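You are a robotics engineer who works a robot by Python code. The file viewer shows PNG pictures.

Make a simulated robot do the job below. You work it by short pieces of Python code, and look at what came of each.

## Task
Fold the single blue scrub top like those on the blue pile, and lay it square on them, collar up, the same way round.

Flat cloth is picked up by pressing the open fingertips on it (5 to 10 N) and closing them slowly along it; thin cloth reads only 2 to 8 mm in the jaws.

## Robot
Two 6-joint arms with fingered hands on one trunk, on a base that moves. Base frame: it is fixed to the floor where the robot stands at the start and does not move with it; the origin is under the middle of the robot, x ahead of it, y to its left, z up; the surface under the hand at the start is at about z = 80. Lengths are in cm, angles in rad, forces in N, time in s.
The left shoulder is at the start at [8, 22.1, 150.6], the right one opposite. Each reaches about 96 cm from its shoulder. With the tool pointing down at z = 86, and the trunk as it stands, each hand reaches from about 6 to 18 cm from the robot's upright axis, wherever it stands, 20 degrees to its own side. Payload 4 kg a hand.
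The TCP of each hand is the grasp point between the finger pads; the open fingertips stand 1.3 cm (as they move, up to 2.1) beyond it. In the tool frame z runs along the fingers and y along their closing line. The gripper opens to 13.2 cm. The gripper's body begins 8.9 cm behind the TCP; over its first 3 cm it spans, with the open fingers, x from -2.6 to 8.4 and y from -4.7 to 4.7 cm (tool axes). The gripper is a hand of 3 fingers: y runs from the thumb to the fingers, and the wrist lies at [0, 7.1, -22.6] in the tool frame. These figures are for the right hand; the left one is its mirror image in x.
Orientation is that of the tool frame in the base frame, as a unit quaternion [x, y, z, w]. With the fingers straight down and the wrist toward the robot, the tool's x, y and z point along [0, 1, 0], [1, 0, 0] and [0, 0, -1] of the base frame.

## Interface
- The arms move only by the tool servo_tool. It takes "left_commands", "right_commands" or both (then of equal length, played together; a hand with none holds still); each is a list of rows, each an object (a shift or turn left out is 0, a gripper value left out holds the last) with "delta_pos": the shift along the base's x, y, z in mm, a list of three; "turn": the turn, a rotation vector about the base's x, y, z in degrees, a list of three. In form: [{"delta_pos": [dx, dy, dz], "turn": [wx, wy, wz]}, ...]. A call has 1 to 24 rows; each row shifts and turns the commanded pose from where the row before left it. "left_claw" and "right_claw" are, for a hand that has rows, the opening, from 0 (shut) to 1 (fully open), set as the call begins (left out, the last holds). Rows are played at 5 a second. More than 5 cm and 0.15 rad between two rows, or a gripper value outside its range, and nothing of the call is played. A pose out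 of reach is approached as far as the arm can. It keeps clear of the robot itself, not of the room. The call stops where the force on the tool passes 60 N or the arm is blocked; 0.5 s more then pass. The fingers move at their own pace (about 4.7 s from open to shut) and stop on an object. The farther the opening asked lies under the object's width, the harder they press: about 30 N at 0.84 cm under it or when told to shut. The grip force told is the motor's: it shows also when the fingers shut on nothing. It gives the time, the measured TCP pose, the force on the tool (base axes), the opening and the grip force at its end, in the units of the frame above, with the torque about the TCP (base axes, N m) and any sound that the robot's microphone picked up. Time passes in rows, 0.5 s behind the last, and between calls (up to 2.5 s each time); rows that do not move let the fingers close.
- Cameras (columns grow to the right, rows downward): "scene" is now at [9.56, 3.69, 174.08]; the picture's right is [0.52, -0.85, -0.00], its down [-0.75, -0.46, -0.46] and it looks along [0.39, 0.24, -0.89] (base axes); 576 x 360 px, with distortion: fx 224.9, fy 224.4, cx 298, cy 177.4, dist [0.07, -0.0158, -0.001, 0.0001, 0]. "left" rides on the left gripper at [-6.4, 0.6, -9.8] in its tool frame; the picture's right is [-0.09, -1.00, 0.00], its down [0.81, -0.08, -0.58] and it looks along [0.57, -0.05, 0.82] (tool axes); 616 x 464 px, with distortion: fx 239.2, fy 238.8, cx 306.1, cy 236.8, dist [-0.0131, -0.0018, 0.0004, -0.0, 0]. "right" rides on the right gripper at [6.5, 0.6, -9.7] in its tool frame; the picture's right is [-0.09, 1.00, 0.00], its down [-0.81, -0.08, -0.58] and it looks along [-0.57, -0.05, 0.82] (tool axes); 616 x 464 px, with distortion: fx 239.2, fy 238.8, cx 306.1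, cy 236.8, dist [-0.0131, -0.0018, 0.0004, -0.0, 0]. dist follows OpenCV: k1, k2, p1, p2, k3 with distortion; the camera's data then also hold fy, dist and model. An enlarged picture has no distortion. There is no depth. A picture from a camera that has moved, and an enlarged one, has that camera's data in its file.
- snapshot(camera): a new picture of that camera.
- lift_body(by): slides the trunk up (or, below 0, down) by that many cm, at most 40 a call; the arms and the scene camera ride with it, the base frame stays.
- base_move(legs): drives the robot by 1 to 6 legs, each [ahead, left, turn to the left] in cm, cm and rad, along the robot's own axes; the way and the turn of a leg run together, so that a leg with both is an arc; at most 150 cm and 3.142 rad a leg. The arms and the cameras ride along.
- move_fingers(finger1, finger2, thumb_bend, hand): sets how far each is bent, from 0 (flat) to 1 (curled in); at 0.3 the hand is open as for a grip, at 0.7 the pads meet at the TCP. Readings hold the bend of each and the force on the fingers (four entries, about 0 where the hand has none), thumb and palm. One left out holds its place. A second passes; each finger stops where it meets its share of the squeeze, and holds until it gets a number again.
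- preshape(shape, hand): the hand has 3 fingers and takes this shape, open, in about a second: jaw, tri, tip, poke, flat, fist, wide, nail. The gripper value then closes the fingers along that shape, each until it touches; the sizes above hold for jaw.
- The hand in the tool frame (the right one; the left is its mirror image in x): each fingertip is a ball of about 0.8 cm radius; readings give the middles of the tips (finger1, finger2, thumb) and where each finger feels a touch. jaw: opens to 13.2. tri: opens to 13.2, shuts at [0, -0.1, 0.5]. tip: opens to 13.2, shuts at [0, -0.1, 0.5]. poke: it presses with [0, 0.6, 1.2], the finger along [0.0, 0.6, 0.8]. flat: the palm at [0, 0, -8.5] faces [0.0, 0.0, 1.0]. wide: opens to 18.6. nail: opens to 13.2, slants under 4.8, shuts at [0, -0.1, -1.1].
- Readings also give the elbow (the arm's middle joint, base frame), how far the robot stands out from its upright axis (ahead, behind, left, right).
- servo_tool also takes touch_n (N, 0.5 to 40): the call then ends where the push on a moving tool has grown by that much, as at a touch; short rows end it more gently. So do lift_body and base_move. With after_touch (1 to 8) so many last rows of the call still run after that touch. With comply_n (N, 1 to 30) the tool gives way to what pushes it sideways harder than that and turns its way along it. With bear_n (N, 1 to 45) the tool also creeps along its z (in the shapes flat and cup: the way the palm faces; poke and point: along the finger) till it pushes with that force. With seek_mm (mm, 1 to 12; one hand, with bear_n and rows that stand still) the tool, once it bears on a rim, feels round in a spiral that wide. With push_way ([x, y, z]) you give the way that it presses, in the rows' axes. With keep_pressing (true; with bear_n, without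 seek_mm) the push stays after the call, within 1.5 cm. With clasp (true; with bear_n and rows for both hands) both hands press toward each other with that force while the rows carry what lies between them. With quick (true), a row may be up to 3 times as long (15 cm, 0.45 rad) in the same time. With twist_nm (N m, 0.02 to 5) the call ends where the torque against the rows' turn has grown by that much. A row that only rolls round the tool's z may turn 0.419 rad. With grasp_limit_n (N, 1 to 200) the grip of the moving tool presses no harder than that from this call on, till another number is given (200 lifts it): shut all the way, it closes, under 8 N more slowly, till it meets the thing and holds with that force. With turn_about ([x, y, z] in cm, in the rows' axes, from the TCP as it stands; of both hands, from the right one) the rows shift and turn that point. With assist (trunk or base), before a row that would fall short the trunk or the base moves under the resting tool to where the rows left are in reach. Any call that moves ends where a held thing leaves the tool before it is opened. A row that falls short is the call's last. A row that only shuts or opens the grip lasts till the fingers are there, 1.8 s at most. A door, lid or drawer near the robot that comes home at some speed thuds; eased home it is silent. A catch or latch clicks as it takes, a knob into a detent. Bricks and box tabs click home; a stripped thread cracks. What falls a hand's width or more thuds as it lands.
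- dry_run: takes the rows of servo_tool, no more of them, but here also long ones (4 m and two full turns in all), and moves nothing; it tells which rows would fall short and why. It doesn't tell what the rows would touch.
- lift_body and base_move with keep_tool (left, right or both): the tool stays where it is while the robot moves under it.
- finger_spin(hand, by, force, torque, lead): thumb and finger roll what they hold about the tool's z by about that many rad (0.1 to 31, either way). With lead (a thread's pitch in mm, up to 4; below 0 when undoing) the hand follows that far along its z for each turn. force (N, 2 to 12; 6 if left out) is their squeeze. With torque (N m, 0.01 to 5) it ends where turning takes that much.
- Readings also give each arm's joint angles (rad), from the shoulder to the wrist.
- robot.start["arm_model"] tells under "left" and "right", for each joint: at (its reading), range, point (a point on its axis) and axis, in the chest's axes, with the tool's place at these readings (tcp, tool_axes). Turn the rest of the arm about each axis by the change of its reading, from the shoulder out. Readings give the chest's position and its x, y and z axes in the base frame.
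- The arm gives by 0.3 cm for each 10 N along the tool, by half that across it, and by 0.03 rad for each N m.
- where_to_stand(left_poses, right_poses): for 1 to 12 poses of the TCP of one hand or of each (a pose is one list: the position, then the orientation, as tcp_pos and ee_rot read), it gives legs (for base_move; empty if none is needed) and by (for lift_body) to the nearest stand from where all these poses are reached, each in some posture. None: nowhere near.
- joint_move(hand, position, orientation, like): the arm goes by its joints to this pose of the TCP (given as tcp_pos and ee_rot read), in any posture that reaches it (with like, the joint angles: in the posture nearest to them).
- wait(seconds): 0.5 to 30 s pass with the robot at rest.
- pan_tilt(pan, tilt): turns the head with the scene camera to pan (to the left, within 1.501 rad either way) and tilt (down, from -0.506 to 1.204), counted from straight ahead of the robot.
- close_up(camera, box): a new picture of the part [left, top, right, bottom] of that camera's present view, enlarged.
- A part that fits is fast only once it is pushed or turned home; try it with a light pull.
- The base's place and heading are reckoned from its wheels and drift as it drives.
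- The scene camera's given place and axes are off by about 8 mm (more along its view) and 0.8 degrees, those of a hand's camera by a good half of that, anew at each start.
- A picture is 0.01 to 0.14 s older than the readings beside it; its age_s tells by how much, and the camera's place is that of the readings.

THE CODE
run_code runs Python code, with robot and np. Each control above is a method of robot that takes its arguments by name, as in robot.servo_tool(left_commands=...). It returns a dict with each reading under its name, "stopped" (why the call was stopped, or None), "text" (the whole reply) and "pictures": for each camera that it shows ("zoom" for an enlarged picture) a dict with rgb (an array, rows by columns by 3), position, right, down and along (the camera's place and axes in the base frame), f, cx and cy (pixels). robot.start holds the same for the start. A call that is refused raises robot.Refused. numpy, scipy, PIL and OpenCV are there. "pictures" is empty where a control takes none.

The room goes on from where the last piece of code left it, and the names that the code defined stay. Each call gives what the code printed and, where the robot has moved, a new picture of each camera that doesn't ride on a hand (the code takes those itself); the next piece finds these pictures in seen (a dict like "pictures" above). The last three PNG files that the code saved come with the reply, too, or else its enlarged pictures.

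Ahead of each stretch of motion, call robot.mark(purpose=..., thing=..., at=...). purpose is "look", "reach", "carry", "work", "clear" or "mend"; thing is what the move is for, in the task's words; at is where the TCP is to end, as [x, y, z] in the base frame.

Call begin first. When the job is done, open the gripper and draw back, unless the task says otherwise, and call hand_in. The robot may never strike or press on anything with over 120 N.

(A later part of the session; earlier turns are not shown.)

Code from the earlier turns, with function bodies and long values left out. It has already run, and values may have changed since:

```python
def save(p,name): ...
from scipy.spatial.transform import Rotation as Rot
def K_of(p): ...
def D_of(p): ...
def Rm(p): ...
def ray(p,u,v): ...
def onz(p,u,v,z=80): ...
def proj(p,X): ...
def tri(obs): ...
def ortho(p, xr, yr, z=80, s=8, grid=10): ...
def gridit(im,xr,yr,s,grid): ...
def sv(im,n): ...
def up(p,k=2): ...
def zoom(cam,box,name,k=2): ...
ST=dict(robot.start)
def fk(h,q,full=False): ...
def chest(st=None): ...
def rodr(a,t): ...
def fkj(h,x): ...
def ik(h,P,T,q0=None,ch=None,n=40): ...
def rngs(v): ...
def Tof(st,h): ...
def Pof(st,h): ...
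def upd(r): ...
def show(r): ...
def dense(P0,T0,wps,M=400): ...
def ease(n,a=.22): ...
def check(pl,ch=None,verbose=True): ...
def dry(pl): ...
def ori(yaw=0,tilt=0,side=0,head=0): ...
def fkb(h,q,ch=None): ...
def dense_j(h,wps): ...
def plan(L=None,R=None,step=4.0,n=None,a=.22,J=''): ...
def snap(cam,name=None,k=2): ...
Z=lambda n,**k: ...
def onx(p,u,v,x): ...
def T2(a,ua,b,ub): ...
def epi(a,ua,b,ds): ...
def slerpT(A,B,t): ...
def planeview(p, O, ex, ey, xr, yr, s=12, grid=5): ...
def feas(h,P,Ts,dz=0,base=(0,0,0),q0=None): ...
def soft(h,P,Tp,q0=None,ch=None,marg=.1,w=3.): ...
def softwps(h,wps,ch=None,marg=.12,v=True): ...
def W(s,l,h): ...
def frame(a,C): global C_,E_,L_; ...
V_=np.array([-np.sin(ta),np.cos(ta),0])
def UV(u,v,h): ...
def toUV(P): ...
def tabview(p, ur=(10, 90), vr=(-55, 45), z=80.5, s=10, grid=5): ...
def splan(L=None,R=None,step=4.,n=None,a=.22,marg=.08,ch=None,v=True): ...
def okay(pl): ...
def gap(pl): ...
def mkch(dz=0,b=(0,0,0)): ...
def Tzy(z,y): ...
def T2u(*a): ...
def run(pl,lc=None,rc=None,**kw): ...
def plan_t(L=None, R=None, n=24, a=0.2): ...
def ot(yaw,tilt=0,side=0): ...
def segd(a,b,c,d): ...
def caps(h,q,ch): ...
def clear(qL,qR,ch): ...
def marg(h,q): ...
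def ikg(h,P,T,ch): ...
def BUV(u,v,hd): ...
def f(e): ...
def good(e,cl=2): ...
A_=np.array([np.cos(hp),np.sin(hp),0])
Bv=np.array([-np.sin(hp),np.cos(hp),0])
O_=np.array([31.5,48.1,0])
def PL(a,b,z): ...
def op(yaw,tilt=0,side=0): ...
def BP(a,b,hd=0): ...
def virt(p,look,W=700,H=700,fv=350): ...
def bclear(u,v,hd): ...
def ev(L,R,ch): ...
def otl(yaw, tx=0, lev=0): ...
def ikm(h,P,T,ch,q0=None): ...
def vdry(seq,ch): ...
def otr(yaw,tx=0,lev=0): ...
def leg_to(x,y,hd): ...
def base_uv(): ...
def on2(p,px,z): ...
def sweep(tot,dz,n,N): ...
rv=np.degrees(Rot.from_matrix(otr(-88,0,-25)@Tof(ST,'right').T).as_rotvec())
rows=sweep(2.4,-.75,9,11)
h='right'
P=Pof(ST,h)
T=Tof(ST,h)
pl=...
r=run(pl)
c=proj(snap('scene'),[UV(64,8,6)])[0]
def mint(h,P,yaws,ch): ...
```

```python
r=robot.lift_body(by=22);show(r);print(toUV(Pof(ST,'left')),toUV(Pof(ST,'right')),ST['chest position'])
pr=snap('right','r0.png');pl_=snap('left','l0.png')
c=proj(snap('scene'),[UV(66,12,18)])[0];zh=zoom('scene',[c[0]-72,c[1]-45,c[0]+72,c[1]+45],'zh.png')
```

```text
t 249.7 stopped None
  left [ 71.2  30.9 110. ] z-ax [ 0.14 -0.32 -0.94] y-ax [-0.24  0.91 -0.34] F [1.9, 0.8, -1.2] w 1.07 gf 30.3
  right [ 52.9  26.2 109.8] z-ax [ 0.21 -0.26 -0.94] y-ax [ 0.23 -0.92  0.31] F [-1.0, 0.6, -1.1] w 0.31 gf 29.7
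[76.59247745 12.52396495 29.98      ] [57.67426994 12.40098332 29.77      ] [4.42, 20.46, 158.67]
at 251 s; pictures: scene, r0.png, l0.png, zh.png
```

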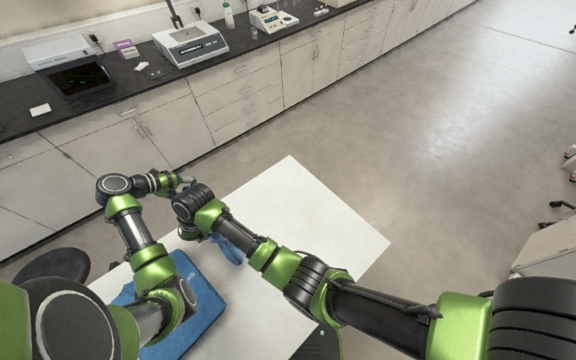

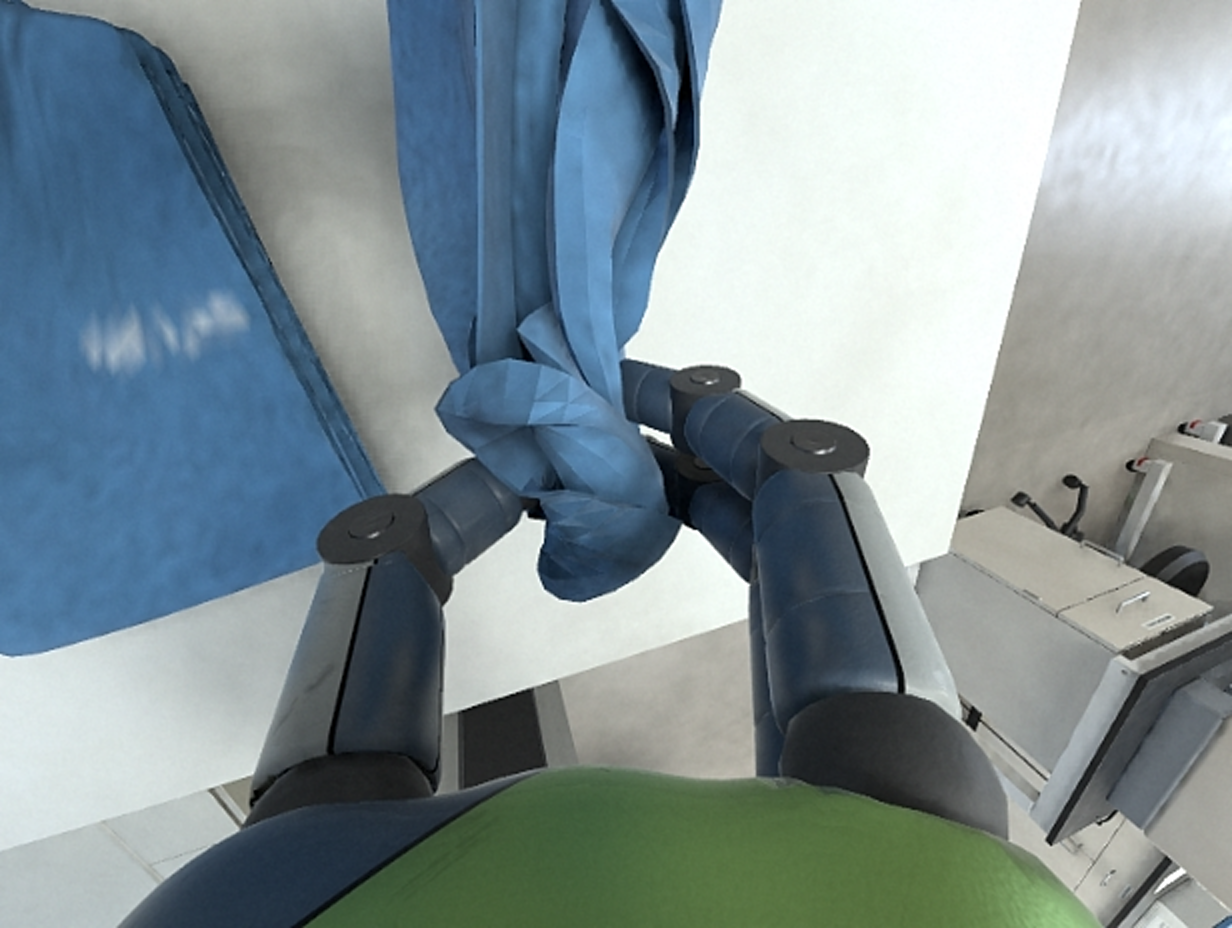

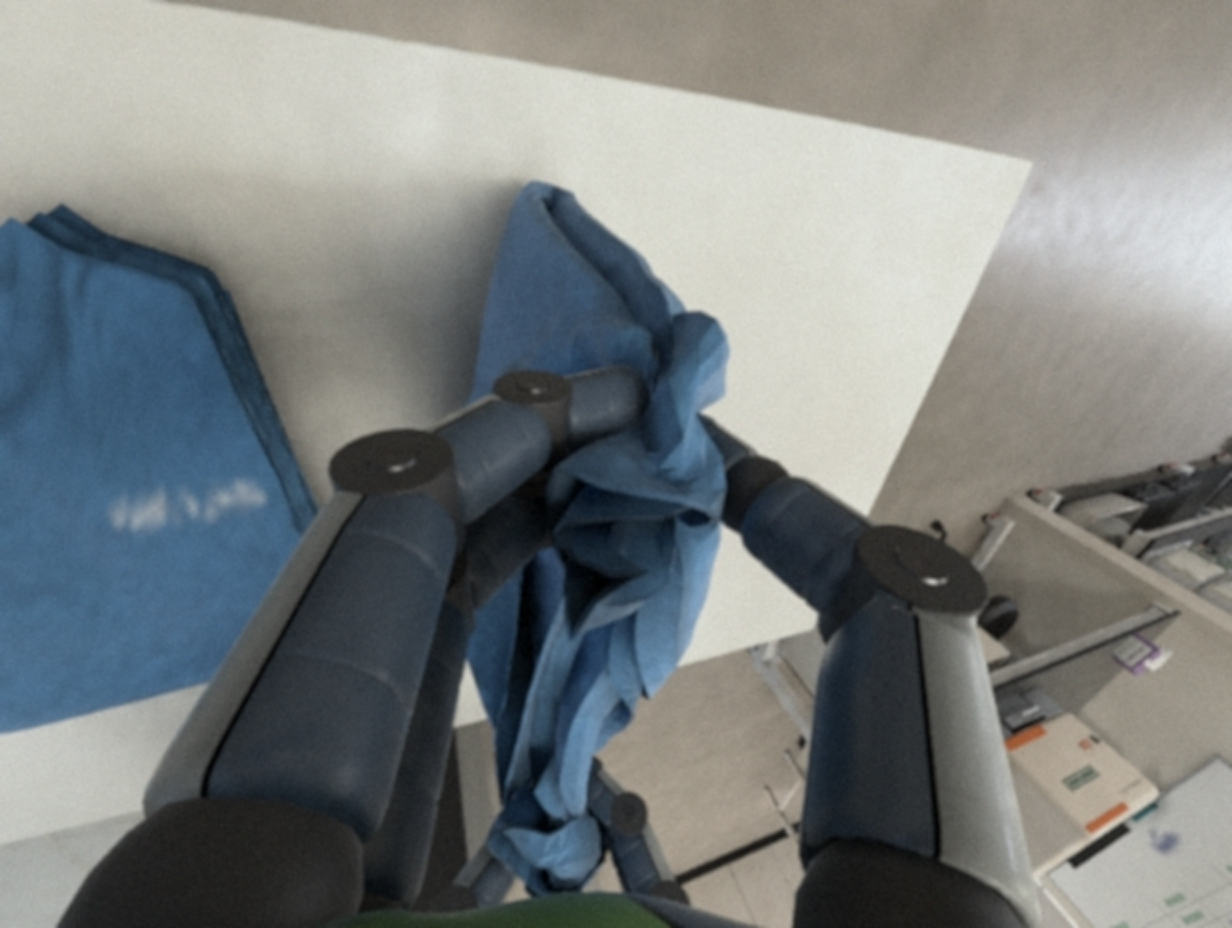

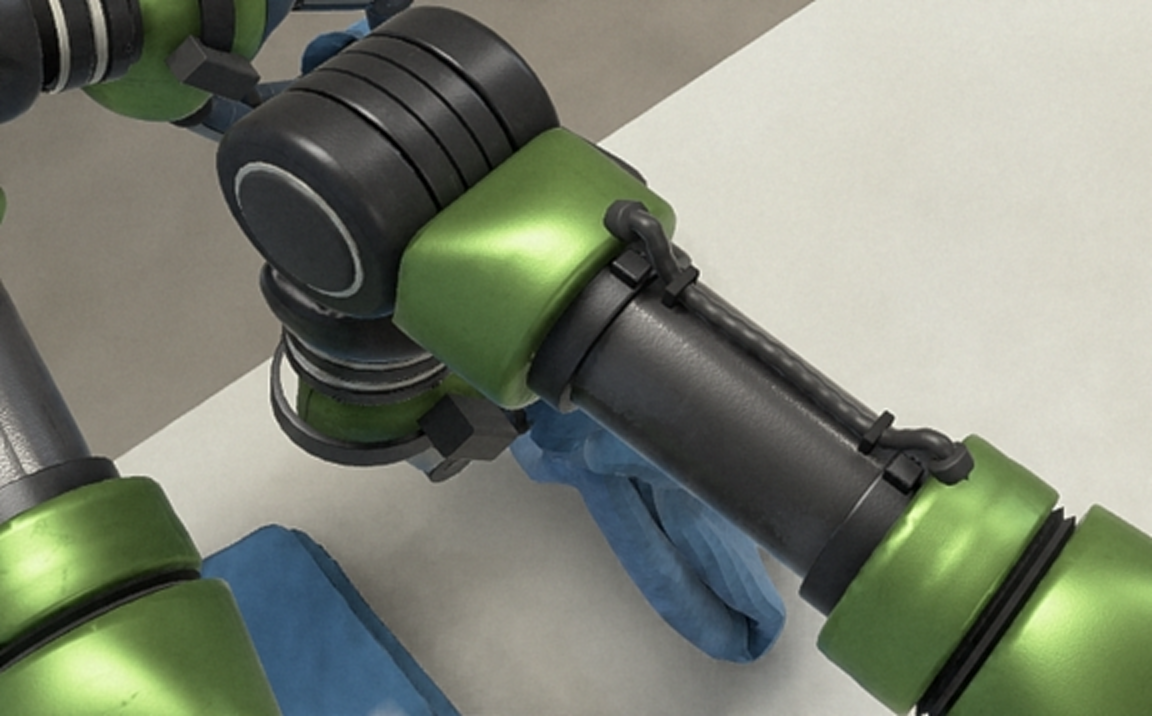

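```python
def onv(p,px,v):
    d=ray(p,px[0]/2,px[1]/2);o=np.array(p['position']);return toUV(o+d*(v-o@V_)/(d@V_)).round(1)
for v in(11.5,12.5,13.5): print(v,onv(zh,(752,658),v),onv(pl_,(545,184),v))
print([on2(pl_,(545,184),z) for z in(81,83,85)],[on2(zh,(752,658),z) for z in(81,83,85)])
print('pile R cam',on2(pr,(130,30),85),on2(pr,(350,490),85),on2(pr,(5,655),84.5),'L cam',on2(pl_,(180,280),85),on2(pl_,(12,220),85))
def path2(keys,ch,q0=None,verbose=True):
    qL=np.array(ST['left_joint angles']) if q0 is None else q0[0];qR=np.array(ST['right_joint angles']) if q0 is None else q0[1]
    for (L,R) in keys:
        qL,EL=ik('left',*L,qL,ch);qR,ER=ik('right',*R,qR,ch)
        if verbose: print('  E %.1f %.1f m %.2f %.2f cl %.1f'%(EL,ER,marg('left',qL),marg('right',qR),clear(qL,qR,ch)),qL.round(2),qR.round(2),'elb',fkb('left',qL,ch)[2][2].round(0),fkb('right',qR,ch)[2][2].round(0))
    return qL,qR
for B in[(-33,-10,6),(-34,-12,8)]:
    ch2=mkch(8,BP(*B));print(B,np.round(BP(*B),1))
    ks=[((PL(a,9.3,z),op(yl,tl)),(PL(a,-9.3,z),op(yr,tr))) for a,z,yl,tl,yr,tr in[(1,115.5,160,10,-10,55),(3,111,160,10,-10,45),(15,99,162,0,-10,28),(24,92,165,0,-10,20),(29,88,168,0,-5,22),(34,88,168,8,-5,35)]]
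    q0=(ikm('left',*ks[0][0],ch2)[0],ikm('right',*ks[0][1],ch2)[0]);path2(ks,ch2,q0)
```

```text
11.5 [ 15.2  11.5 109.9] [81.9 11.5 17.9]
12.5 [36.  12.5 51.3] [82.  12.5 22.1]
13.5 [56.8 13.5 -7.4] [82.1 13.5 26.2]
[array([81.5,  7.4]), array([81.6,  7.9]), array([81.6,  8.4])] [array([53.8, 13.4]), array([53.1, 13.3]), array([52.4, 13.3])]
pile R cam [74.1 27.7] [47.9 25.9] [40.9 51.4] L cam [75.2 28.9] [77.9 35. ]
(-33, -10, 6) [ 4.2 27.  26.8]
  E 0.0 0.0 m 0.02 0.18 cl 6.0 [-0.15 -0.48  0.    2.54  0.2  -1.23  2.83] [-1.05 -0.35  0.    2.39 -0.2  -1.82  1.2 ] elb [-12.  46. 124.] [ 21.   1. 122.]
  E 0.0 0.0 m 0.17 0.17 cl 5.3 [-0.15 -0.46  0.    2.4   0.22 -1.1   2.8 ] [-0.85 -0.3   0.    2.28 -0.01 -1.84  1.08] elb [-11.  46. 123.] [ 20.   4. 122.]
  E 0.0 0.0 m 0.19 0.19 cl 4.8 [-0.13 -0.07  0.    1.76  0.21 -1.03  2.81] [-0.45  0.03  0.    1.67  0.21 -1.81  0.74] elb [  3.  51. 121.] [ 24.  15. 121.]
  E 0.0 0.0 m 0.19 0.34 cl 4.5 [-0.14  0.2   0.    1.24  0.21 -0.77  2.81] [-0.32  0.37  0.    1.03  0.24 -1.67  0.57] elb [ 12.  54. 123.] [ 33.  23. 125.]
  E 0.0 0.0 m 0.18 0.31 cl 4.5 [-0.14  0.42  0.    0.79  0.22 -0.54  2.82] [-0.3   0.69  0.    0.35  0.18 -1.31  0.41] elb [ 19.  56. 126.] [ 41.  29. 132.]
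  E 0.0 0.6 m 0.41 0.16 cl 5.0 [-0.14  0.56  0.    0.51  0.42 -0.27  2.59] [-0.3   0.75  0.    0.19  0.1  -1.    0.42] elb [ 23.  58. 129.] [ 42.  30. 134.]
(-34, -12, 8) [ 4.  24.8 28.8]
  E 0.0 0.0 m 0.06 0.17 cl 6.0 [-0.09 -0.42  0.    2.51  0.27 -1.27  2.75] [-1.03 -0.31  0.    2.35 -0.21 -1.83  1.21] elb [-10.  43. 123.] [ 21.   1. 122.]
  E 0.0 0.0 m 0.20 0.16 cl 5.3 [-0.09 -0.41  0.    2.36  0.28 -1.14  2.72] [-0.84 -0.25  0.    2.24 -0.01 -1.85  1.11] elb [-10.  43. 123.] [ 20.   3. 121.]
  E 0.0 0.0 m 0.25 0.20 cl 4.8 [-0.12 -0.02  0.    1.71  0.25 -1.04  2.75] [-0.45  0.06  0.    1.64  0.21 -1.8   0.77] elb [  3.  49. 121.] [ 25.  14. 121.]
  E 0.0 0.0 m 0.26 0.37 cl 4.5 [-0.13  0.25  0.    1.17  0.25 -0.76  2.75] [-0.32  0.4   0.    0.98  0.25 -1.64  0.59] elb [ 13.  53. 123.] [ 34.  22. 126.]
  E 0.0 0.5 m 0.28 0.00 cl 2.7 [-0.14  0.5   0.    0.65  0.29 -0.49  2.72] [-0.29  0.92  0.    0.03  0.2  -1.07  0.39] elb [ 20.  55. 128.] [ 44.  32. 139.]
  E 0.5 1.0 m 0.21 0.32 cl 5.3 [-0.14  0.7   0.    0.25  0.84 -0.18  2.14] [-0.29  0.67  0.    0.35  0.1  -1.06  0.45] elb [ 26.  57. 132.] [ 40.  28. 132.]
at 251 s; pictures: none, as the robot has not moved
```

```python
B2=BP(-34.5,-10,7);ch2=mkch(8.05,B2);c0,C0=chest()
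def to_now(P,T): 
    M=Rot.from_euler('z',ST['robot x, y, heading'][2]-np.radians(B2[2])).as_matrix();b=ST['robot x, y, heading']
    return np.array([b[0],b[1],0])+M@(np.array(P)-np.array([B2[0],B2[1],0])),M@T
Lt=to_now(PL(1,9.3,115.5),op(160,10));Rt=to_now(PL(1,-9.3,115.5),op(-10,55))
def pair_path(Lt,Rt,K=6,zf=None):
    L0,R0=Pof(ST,'left'),Pof(ST,'right');TL,TR=Tof(ST,'left'),Tof(ST,'right')
    m0=(L0+R0)/2;m1=(Lt[0]+Rt[0])/2;d0=L0-R0;d1=Lt[0]-Rt[0]
    a0=np.arctan2(d0[1],d0[0]);a1=np.arctan2(d1[1],d1[0]);g0=np.linalg.norm(d0[:2]);g1=np.linalg.norm(d1[:2]);Lw=[];Rw=[]
    for t in np.linspace(0,1,K+1)[1:]:
        m=m0+(m1-m0)*t
        if zf: m[2]=m0[2]+(m1[2]-m0[2])*zf(t)
        a=a0+(a1-a0)*t;g=g0+(g1-g0)*min(1,2*t);d=np.array([g*np.cos(a),g*np.sin(a),d0[2]+(d1[2]-d0[2])*t])
        Lw.append((m+d/2,slerpT(TL,Lt[1],t)));Rw.append((m-d/2,slerpT(TR,Rt[1],t)))
    return Lw,Rw
print(toUV(Lt[0]),toUV(Rt[0]))
Lw,Rw=pair_path(Lt,Rt,zf=lambda t:1-(1-t)**2)
pl=plan_t(L=Lw,R=Rw,n=20,a=.3);qs=check(pl);gap(pl)
print([round(clear(a,b,chest()),1) for a,b in zip(qs['left'],qs['right'])]);print(min(marg('left',q) for q in qs['left']),min(marg('right',q) for q in qs['right']))
print(okay(pl))
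```

```text
[46.97695003  5.42098595 35.5       ] [33.13888791 -7.00753114 35.5       ]
left rows 20 bad [] maxdq 0.08 qend [-0.18 -0.41  0.    2.51  0.19 -1.25  2.85]
right rows 20 bad [] maxdq 0.09 qend [-0.97 -0.35  0.    2.39 -0.19 -1.81  1.15]
[18.9 18.9 18.9 18.9 18.8 18.8 18.8 18.7 18.7 18.6 18.6 18.6 18.6 18.6
 18.6 18.6 18.6 18.6 18.6 18.6 18.6]
[np.float64(2.7), np.float64(2.8), np.float64(3.0), np.float64(3.3), np.float64(3.7), np.float64(4.2), np.float64(4.8), np.float64(5.6), np.float64(5.8), np.float64(5.8), np.float64(5.8), np.float64(5.9), np.float64(5.9), np.float64(6.0), np.float64(6.0), np.float64(6.0), np.float64(6.1), np.float64(6.1), np.float64(6.1), np.float64(6.0), np.float64(6.0)]
0.060361294890639794 0.07078926636461458
True
at 251 s; pictures: scene
```

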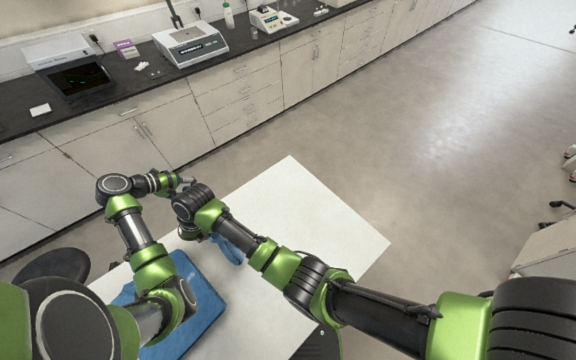

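```python
r=run(pl);print(ST['stands out'],ST['left_elbow'],ST['right_elbow'])
pr=snap('right','r0.png');pl_=snap('left','l0.png');p1=snap('scene','s0.png')
```

```text
t 256.0 stopped None
  left [ 44.1  16.7 115.6] z-ax [ 0.14 -0.1  -0.98] y-ax [-0.58  0.8  -0.16] F [1.2, 0.3, -1.2] w 1.04 gf 30.5
  right [ 33.8   1.3 115.6] z-ax [ 0.68 -0.46 -0.57] y-ax [ 0.37 -0.46  0.81] F [-2.2, 2.5, -3.2] w 0.36 gf 29.9
  UV [46.8  5.4 35.6] [33.1 -7.  35.6]
[43.0, 29.0, 30.0, 38.0] [11.5, 43.7, 122.9] [-6.9, -7.6, 122.2]
at 256 s; pictures: scene, r0.png, l0.png, s0.png
```

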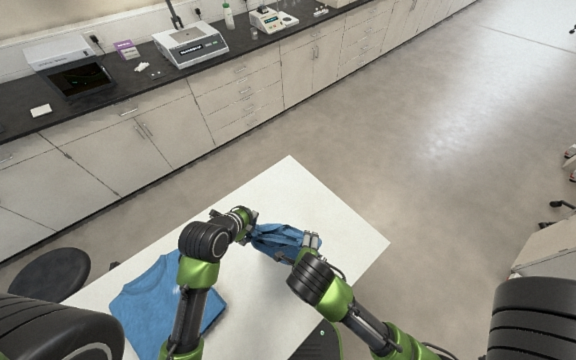

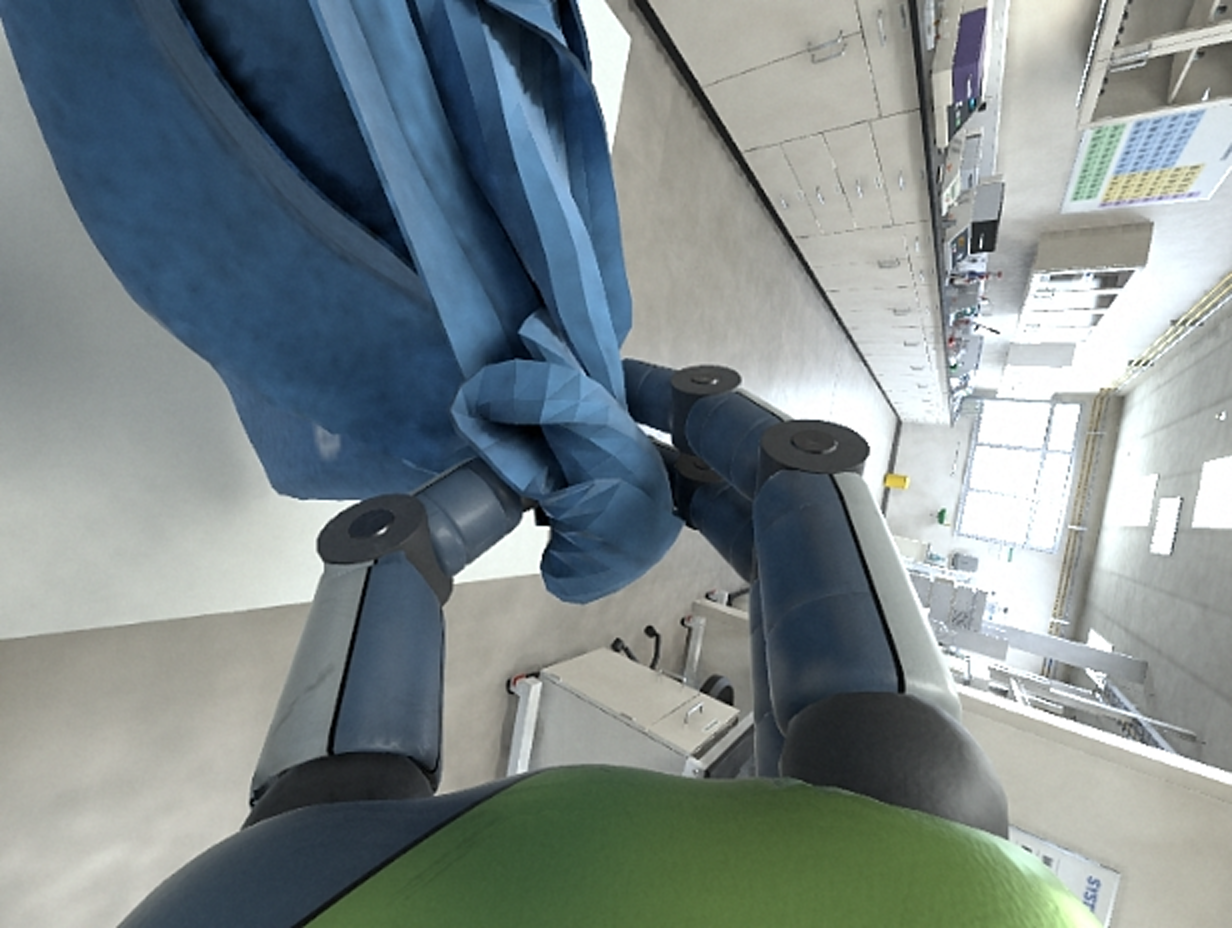

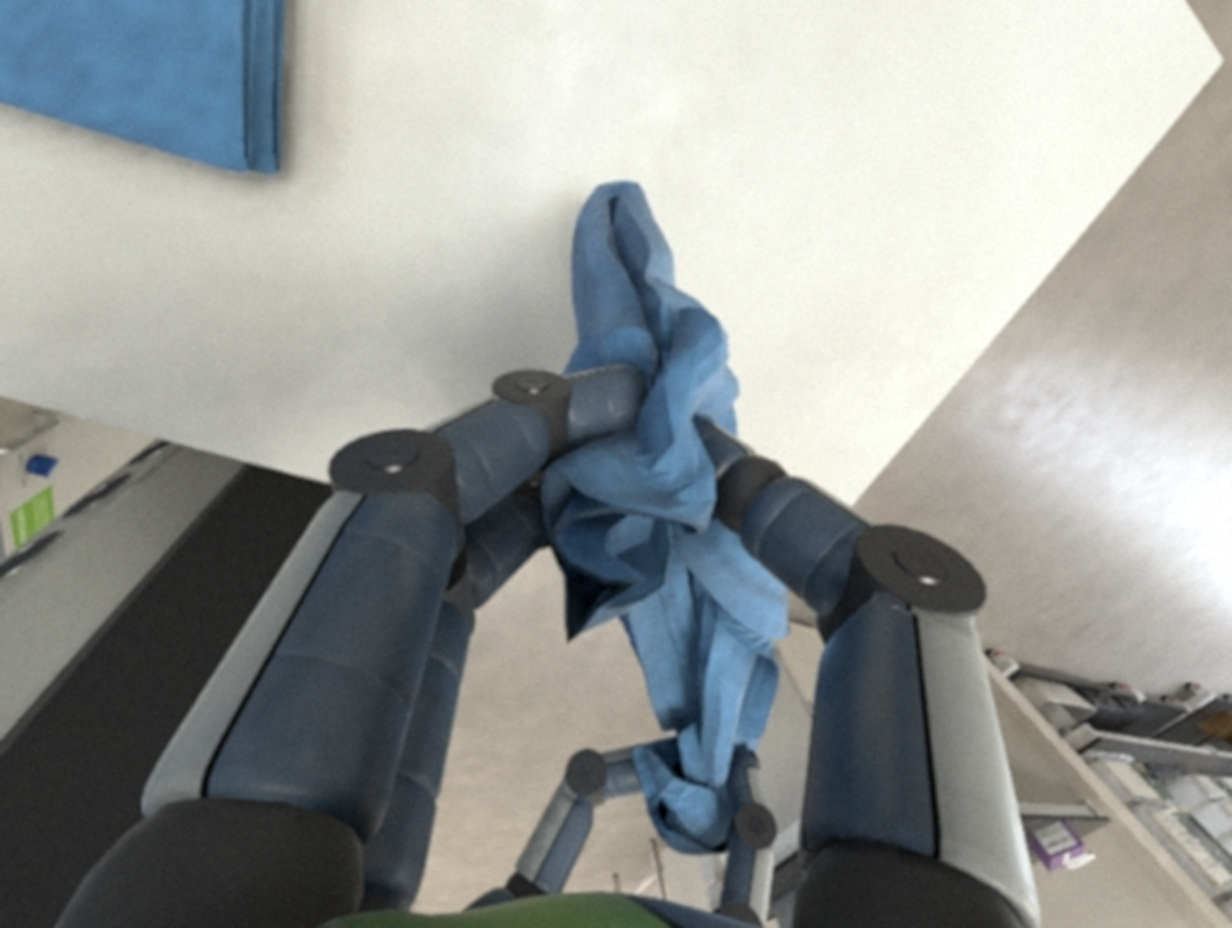

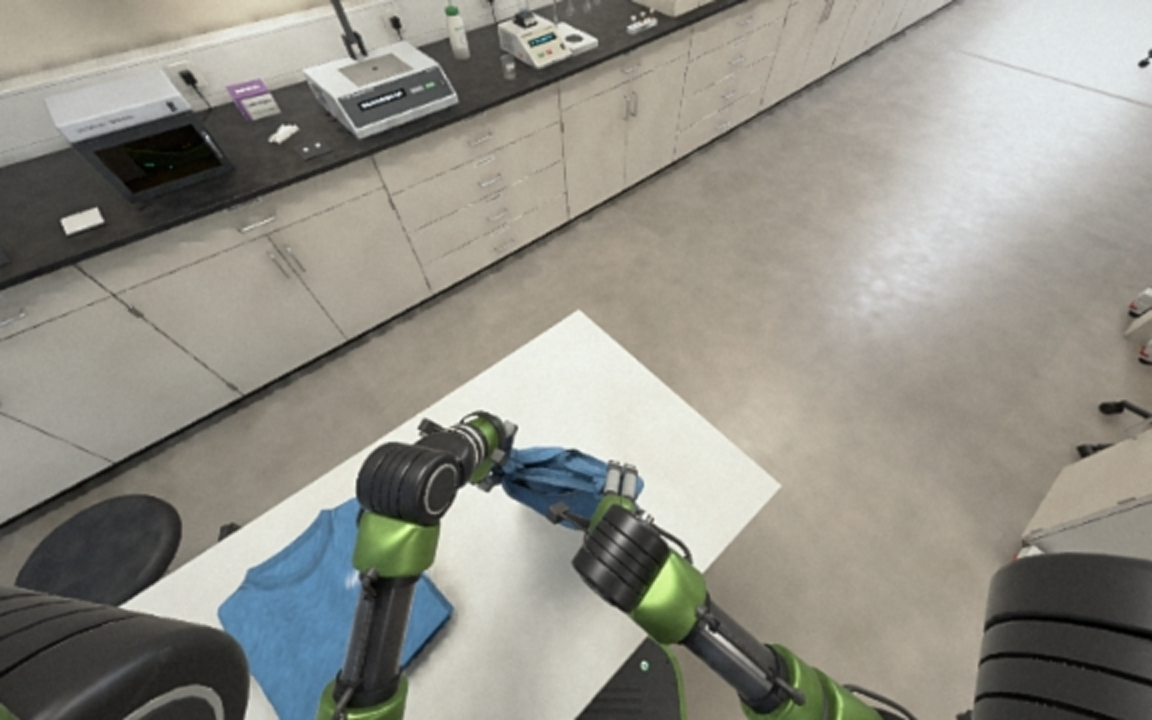

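```python
def onplane(p,px,P0,n):
    d=ray(p,px[0]/2,px[1]/2);o=np.array(p['position']);return o+d*((P0-o)@n)/(d@n)
L0,R0=Pof(ST,'left'),Pof(ST,'right');e=(L0-R0);e[2]=0;e/=np.linalg.norm(e);n=np.array([e[1],-e[0],0]);m=(L0+R0)/2
for off in(-1.5,0,1.5):
    X=onplane(pr,(280,495),m+off*n,n);Y=onplane(pr,(215,368),m+off*n,n);print(off,((X-m)@e).round(1),X[2].round(1),((Y-m)@e).round(1),Y[2].round(1))
for z in(86,88,90): X=onz(pl_,618/2,185/2,z);print('L bottom corner',z,((X-m)@e).round(1),((X-m)@n).round(1))
print('pile NR',on2(pl_,(243,168),85),on2(pl_,(277,170),81.5))
lg=leg_to(*B2);print(lg)
b=np.array(ST['robot x, y, heading'])
for t in np.linspace(0,1,6):
    th=lg[2]*t;mm=b[2]+th/2;s=np.sinc(th/2/np.pi)*t;p=b[:2]+s*np.array([lg[0]*np.cos(mm)-lg[1]*np.sin(mm),lg[0]*np.sin(mm)+lg[1]*np.cos(mm)])
    uv=toUV([p[0],p[1],0]);print(uv[:2].round(1),bclear(uv[0],uv[1],np.degrees(b[2]+th)-14.2))
```

```text
-1.5 -15.9 86.4 -6.3 95.2
0 -19.5 76.3 -7.2 87.5
1.5 -23.2 66.2 -8.2 79.9
L bottom corner 86 12.7 6.6
L bottom corner 88 12.8 6.2
L bottom corner 90 13.0 5.9
pile NR [43.6 25.6] [43.7 24.9]
[-1.1762103549743481, 6.202565969412178, 0.9542015320544236]
[ 8.9 18.9] (np.float64(4.0), np.float64(28.4))
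[ 9.4 20.1] (np.float64(6.1), np.float64(29.5))
[ 9.7 21.3] (np.float64(8.5), np.float64(31.6))
[ 9.8 22.6] (np.float64(11.0), np.float64(34.5))
[ 9.6 23.8] (np.float64(12.4), np.float64(37.7))
[ 9.2 25. ] (np.float64(10.3), np.float64(39.0))
at 256 s; pictures: none, as the robot has not moved
```

```python
zh=zoom('scene',[236,210,332,270],'zh.png')
for z in(85,87,89):
    X=onz(pr,140,247.5,z);print(z,(proj(zh,[X])[0]*2).round(0),((X-m)@e).round(1),((X-m)@n).round(1),end=' | ')
    X=onz(pl_,309,92.5,z);print((proj(zh,[X])[0]*2).round(0))
```

```text
85 [1049.  751.] -16.4 -1.3 | [269. 420.]
87 [1033.  744.] -15.7 -1.6 | [255. 410.]
89 [1015.  736.] -14.9 -1.9 | [241. 400.]
at 256 s; pictures: zh.png
```

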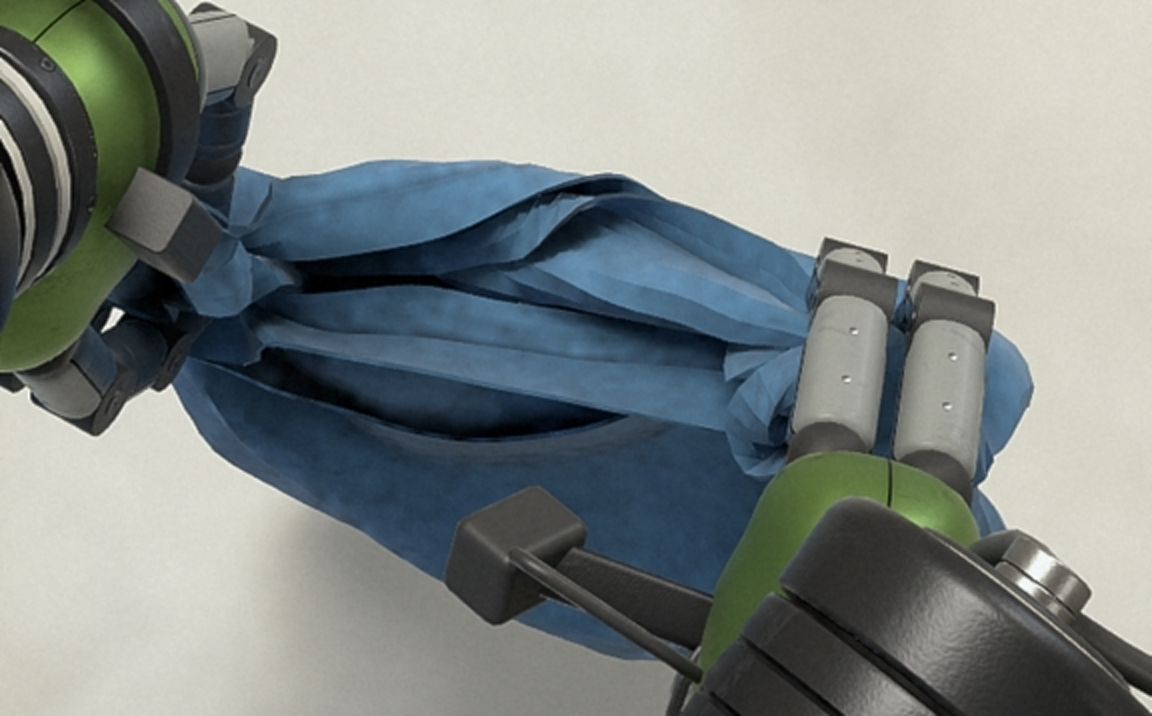

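```python
r=robot.base_move(legs=[lg]);show(r);print(base_uv())
def toPL(P): P=np.array(P);return np.array([(P-O_)@A_,(P-O_)@Bv,P[2]])
print(toPL(Pof(ST,'left')).round(1),toPL(Pof(ST,'right')).round(1))
pr=snap('right','r0.png');pl_=snap('left','l0.png');p1=snap('scene','s0.png')
```

```text
t 259.4 stopped None
  left [ 29.7  56.3 115.6] z-ax [ 0.17  0.06 -0.98] y-ax [-0.99  0.01 -0.17] F [0.6, 1.1, -0.9] w 0.99 gf 29.9
  right [ 35.9  38.9 115.6] z-ax [ 0.78  0.27 -0.57] y-ax [0.59 0.02 0.81] F [-3.2, -0.3, -3.2] w 0.34 gf 30.1
(np.float64(9.0), np.float64(24.9), np.float64(12.4))
[  1.2   8.3 115.6] [  0.8 -10.2 115.6]
at 260 s; pictures: scene, r0.png, l0.png, s0.png
```

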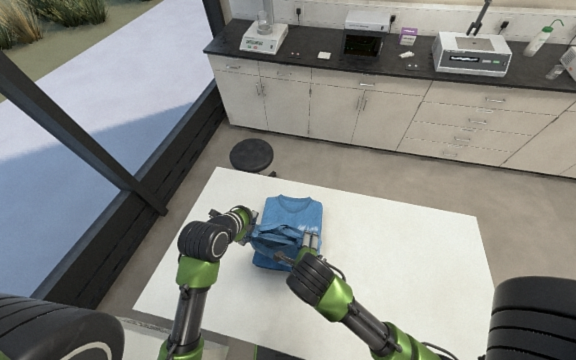

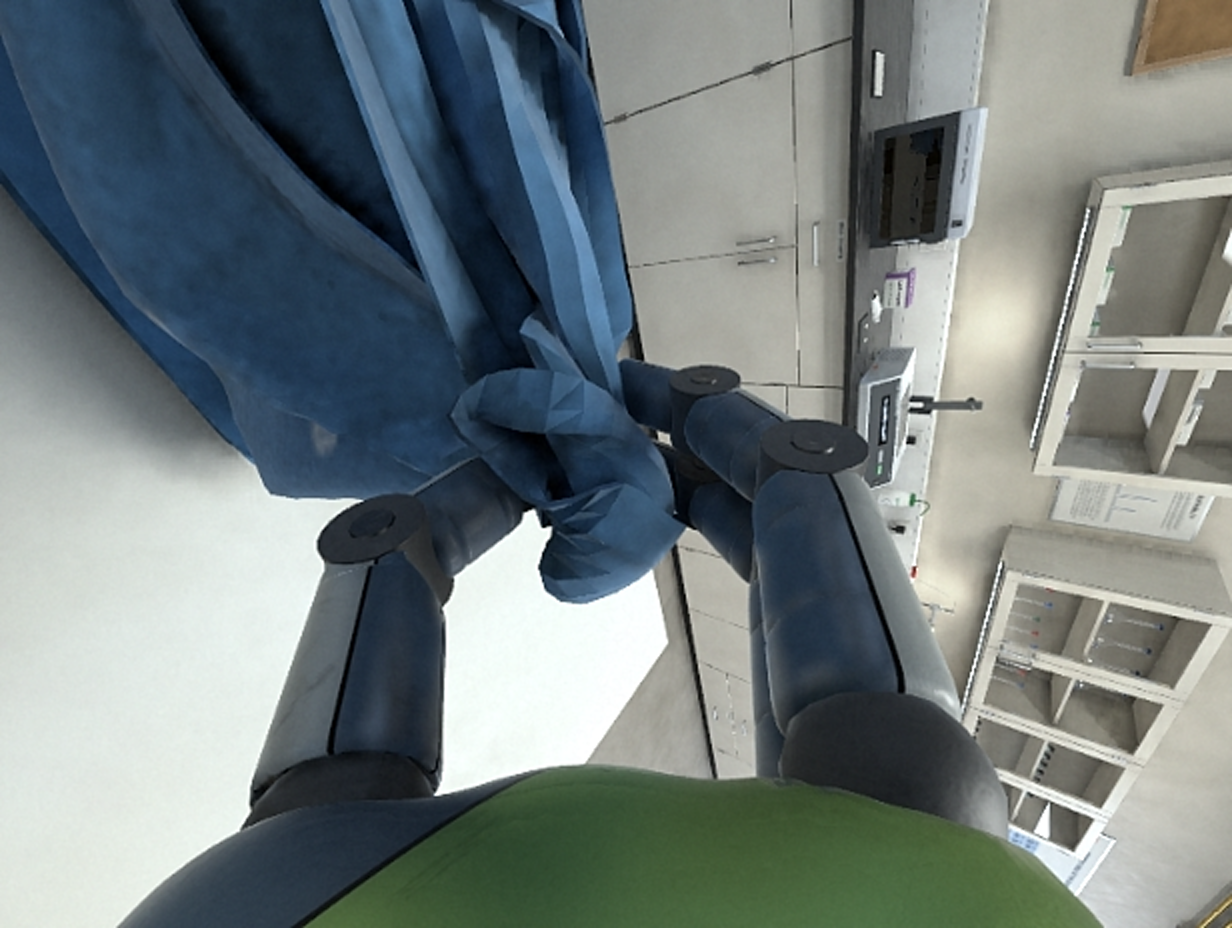

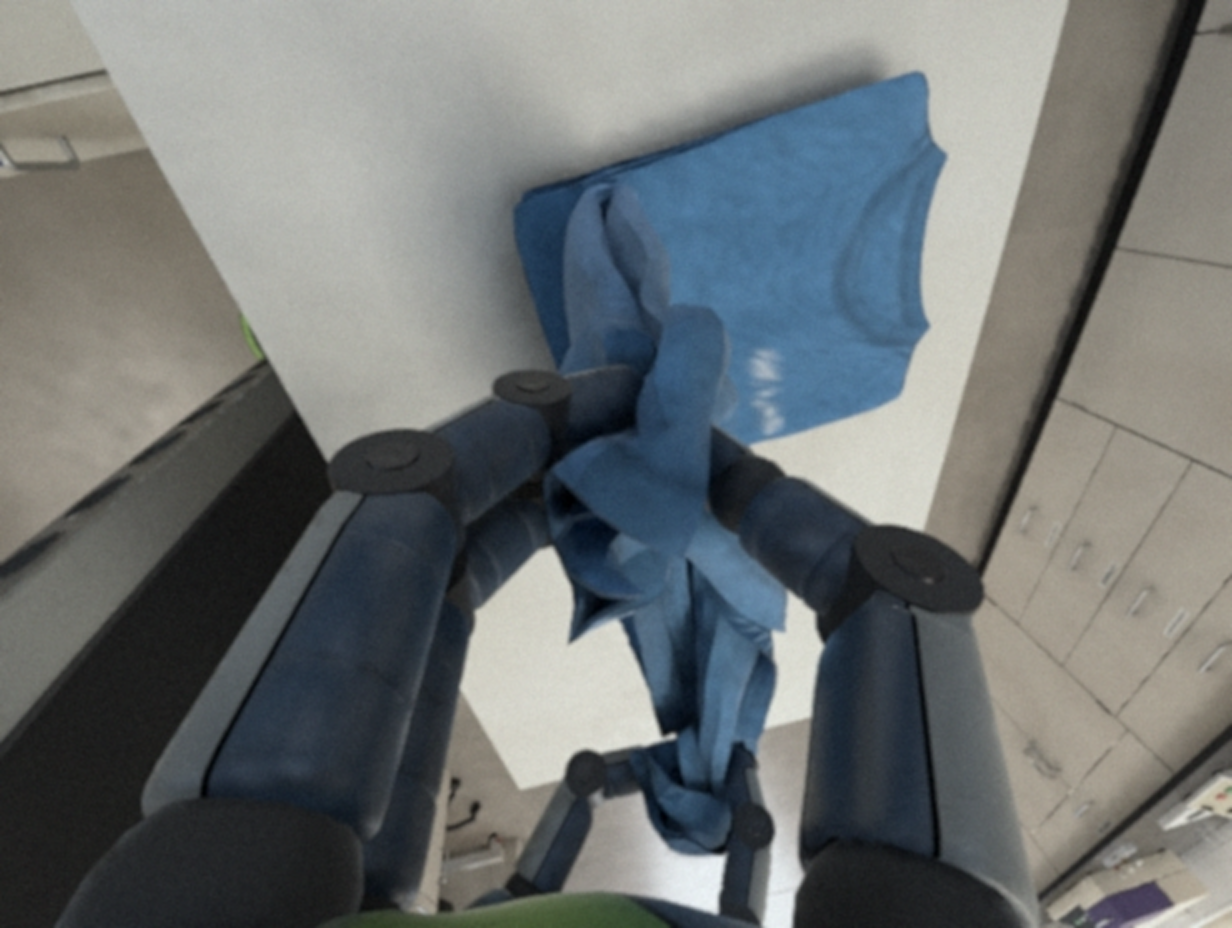

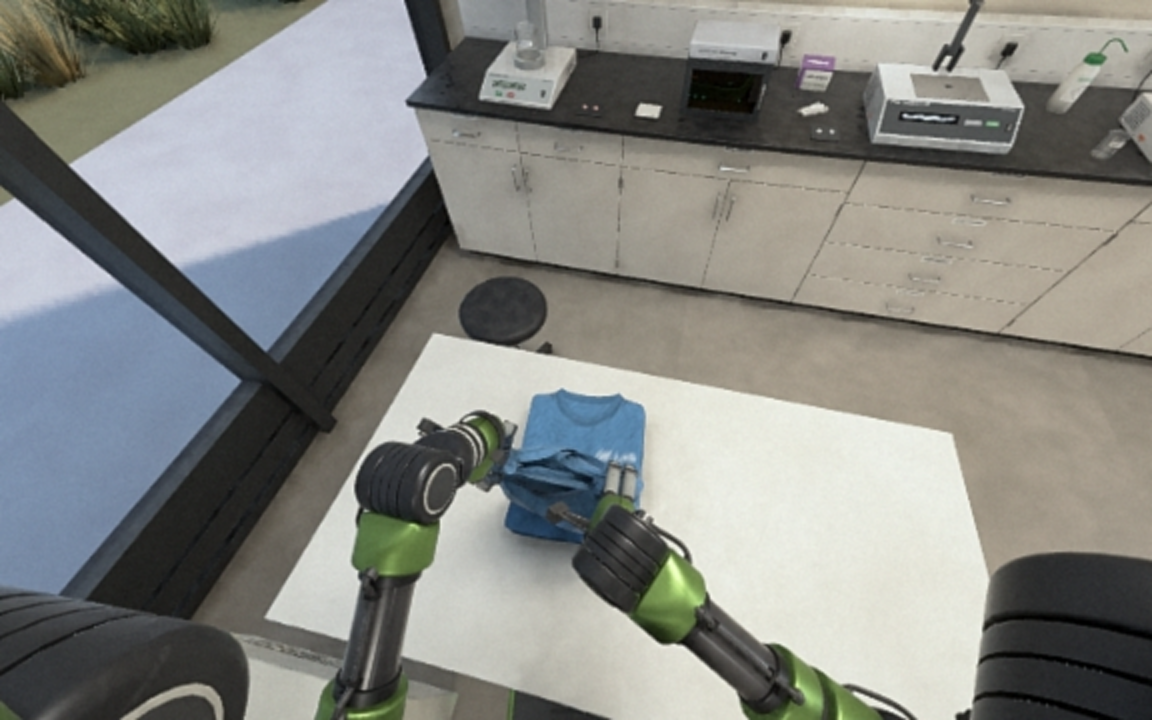

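```python
zp=zoom('scene',[214,185,358,275],'zh.png');zlp=zoom('left',[240,20,490,208],'zl.png')
def pview(p,ar=(-8,42),br=(-22,22),z=85,s=16,grid=2): return planeview(p,[O_[0],O_[1],z],-Bv,A_,(-br[1],-br[0]),ar,s=s,grid=grid)
sv(np.hstack([pview(zp),pview(pl_)]),'t0.png')
def onp(p,px,z): return toPL(onz(p,px[0]/2,px[1]/2,z))[:2].round(1)
print('Lcam',[onp(pl_,px,85) for px in[(515,210),(922,73),(946,155),(929,326),(900,398)]])
```

```text
Lcam [array([ 0.2, 12.4]), array([31.9, 12.3]), array([34.3,  6.3]), array([34.1, -8.2]), array([ 31.6, -15.2])]
at 260 s; pictures: zh.png, zl.png, t0.png
```

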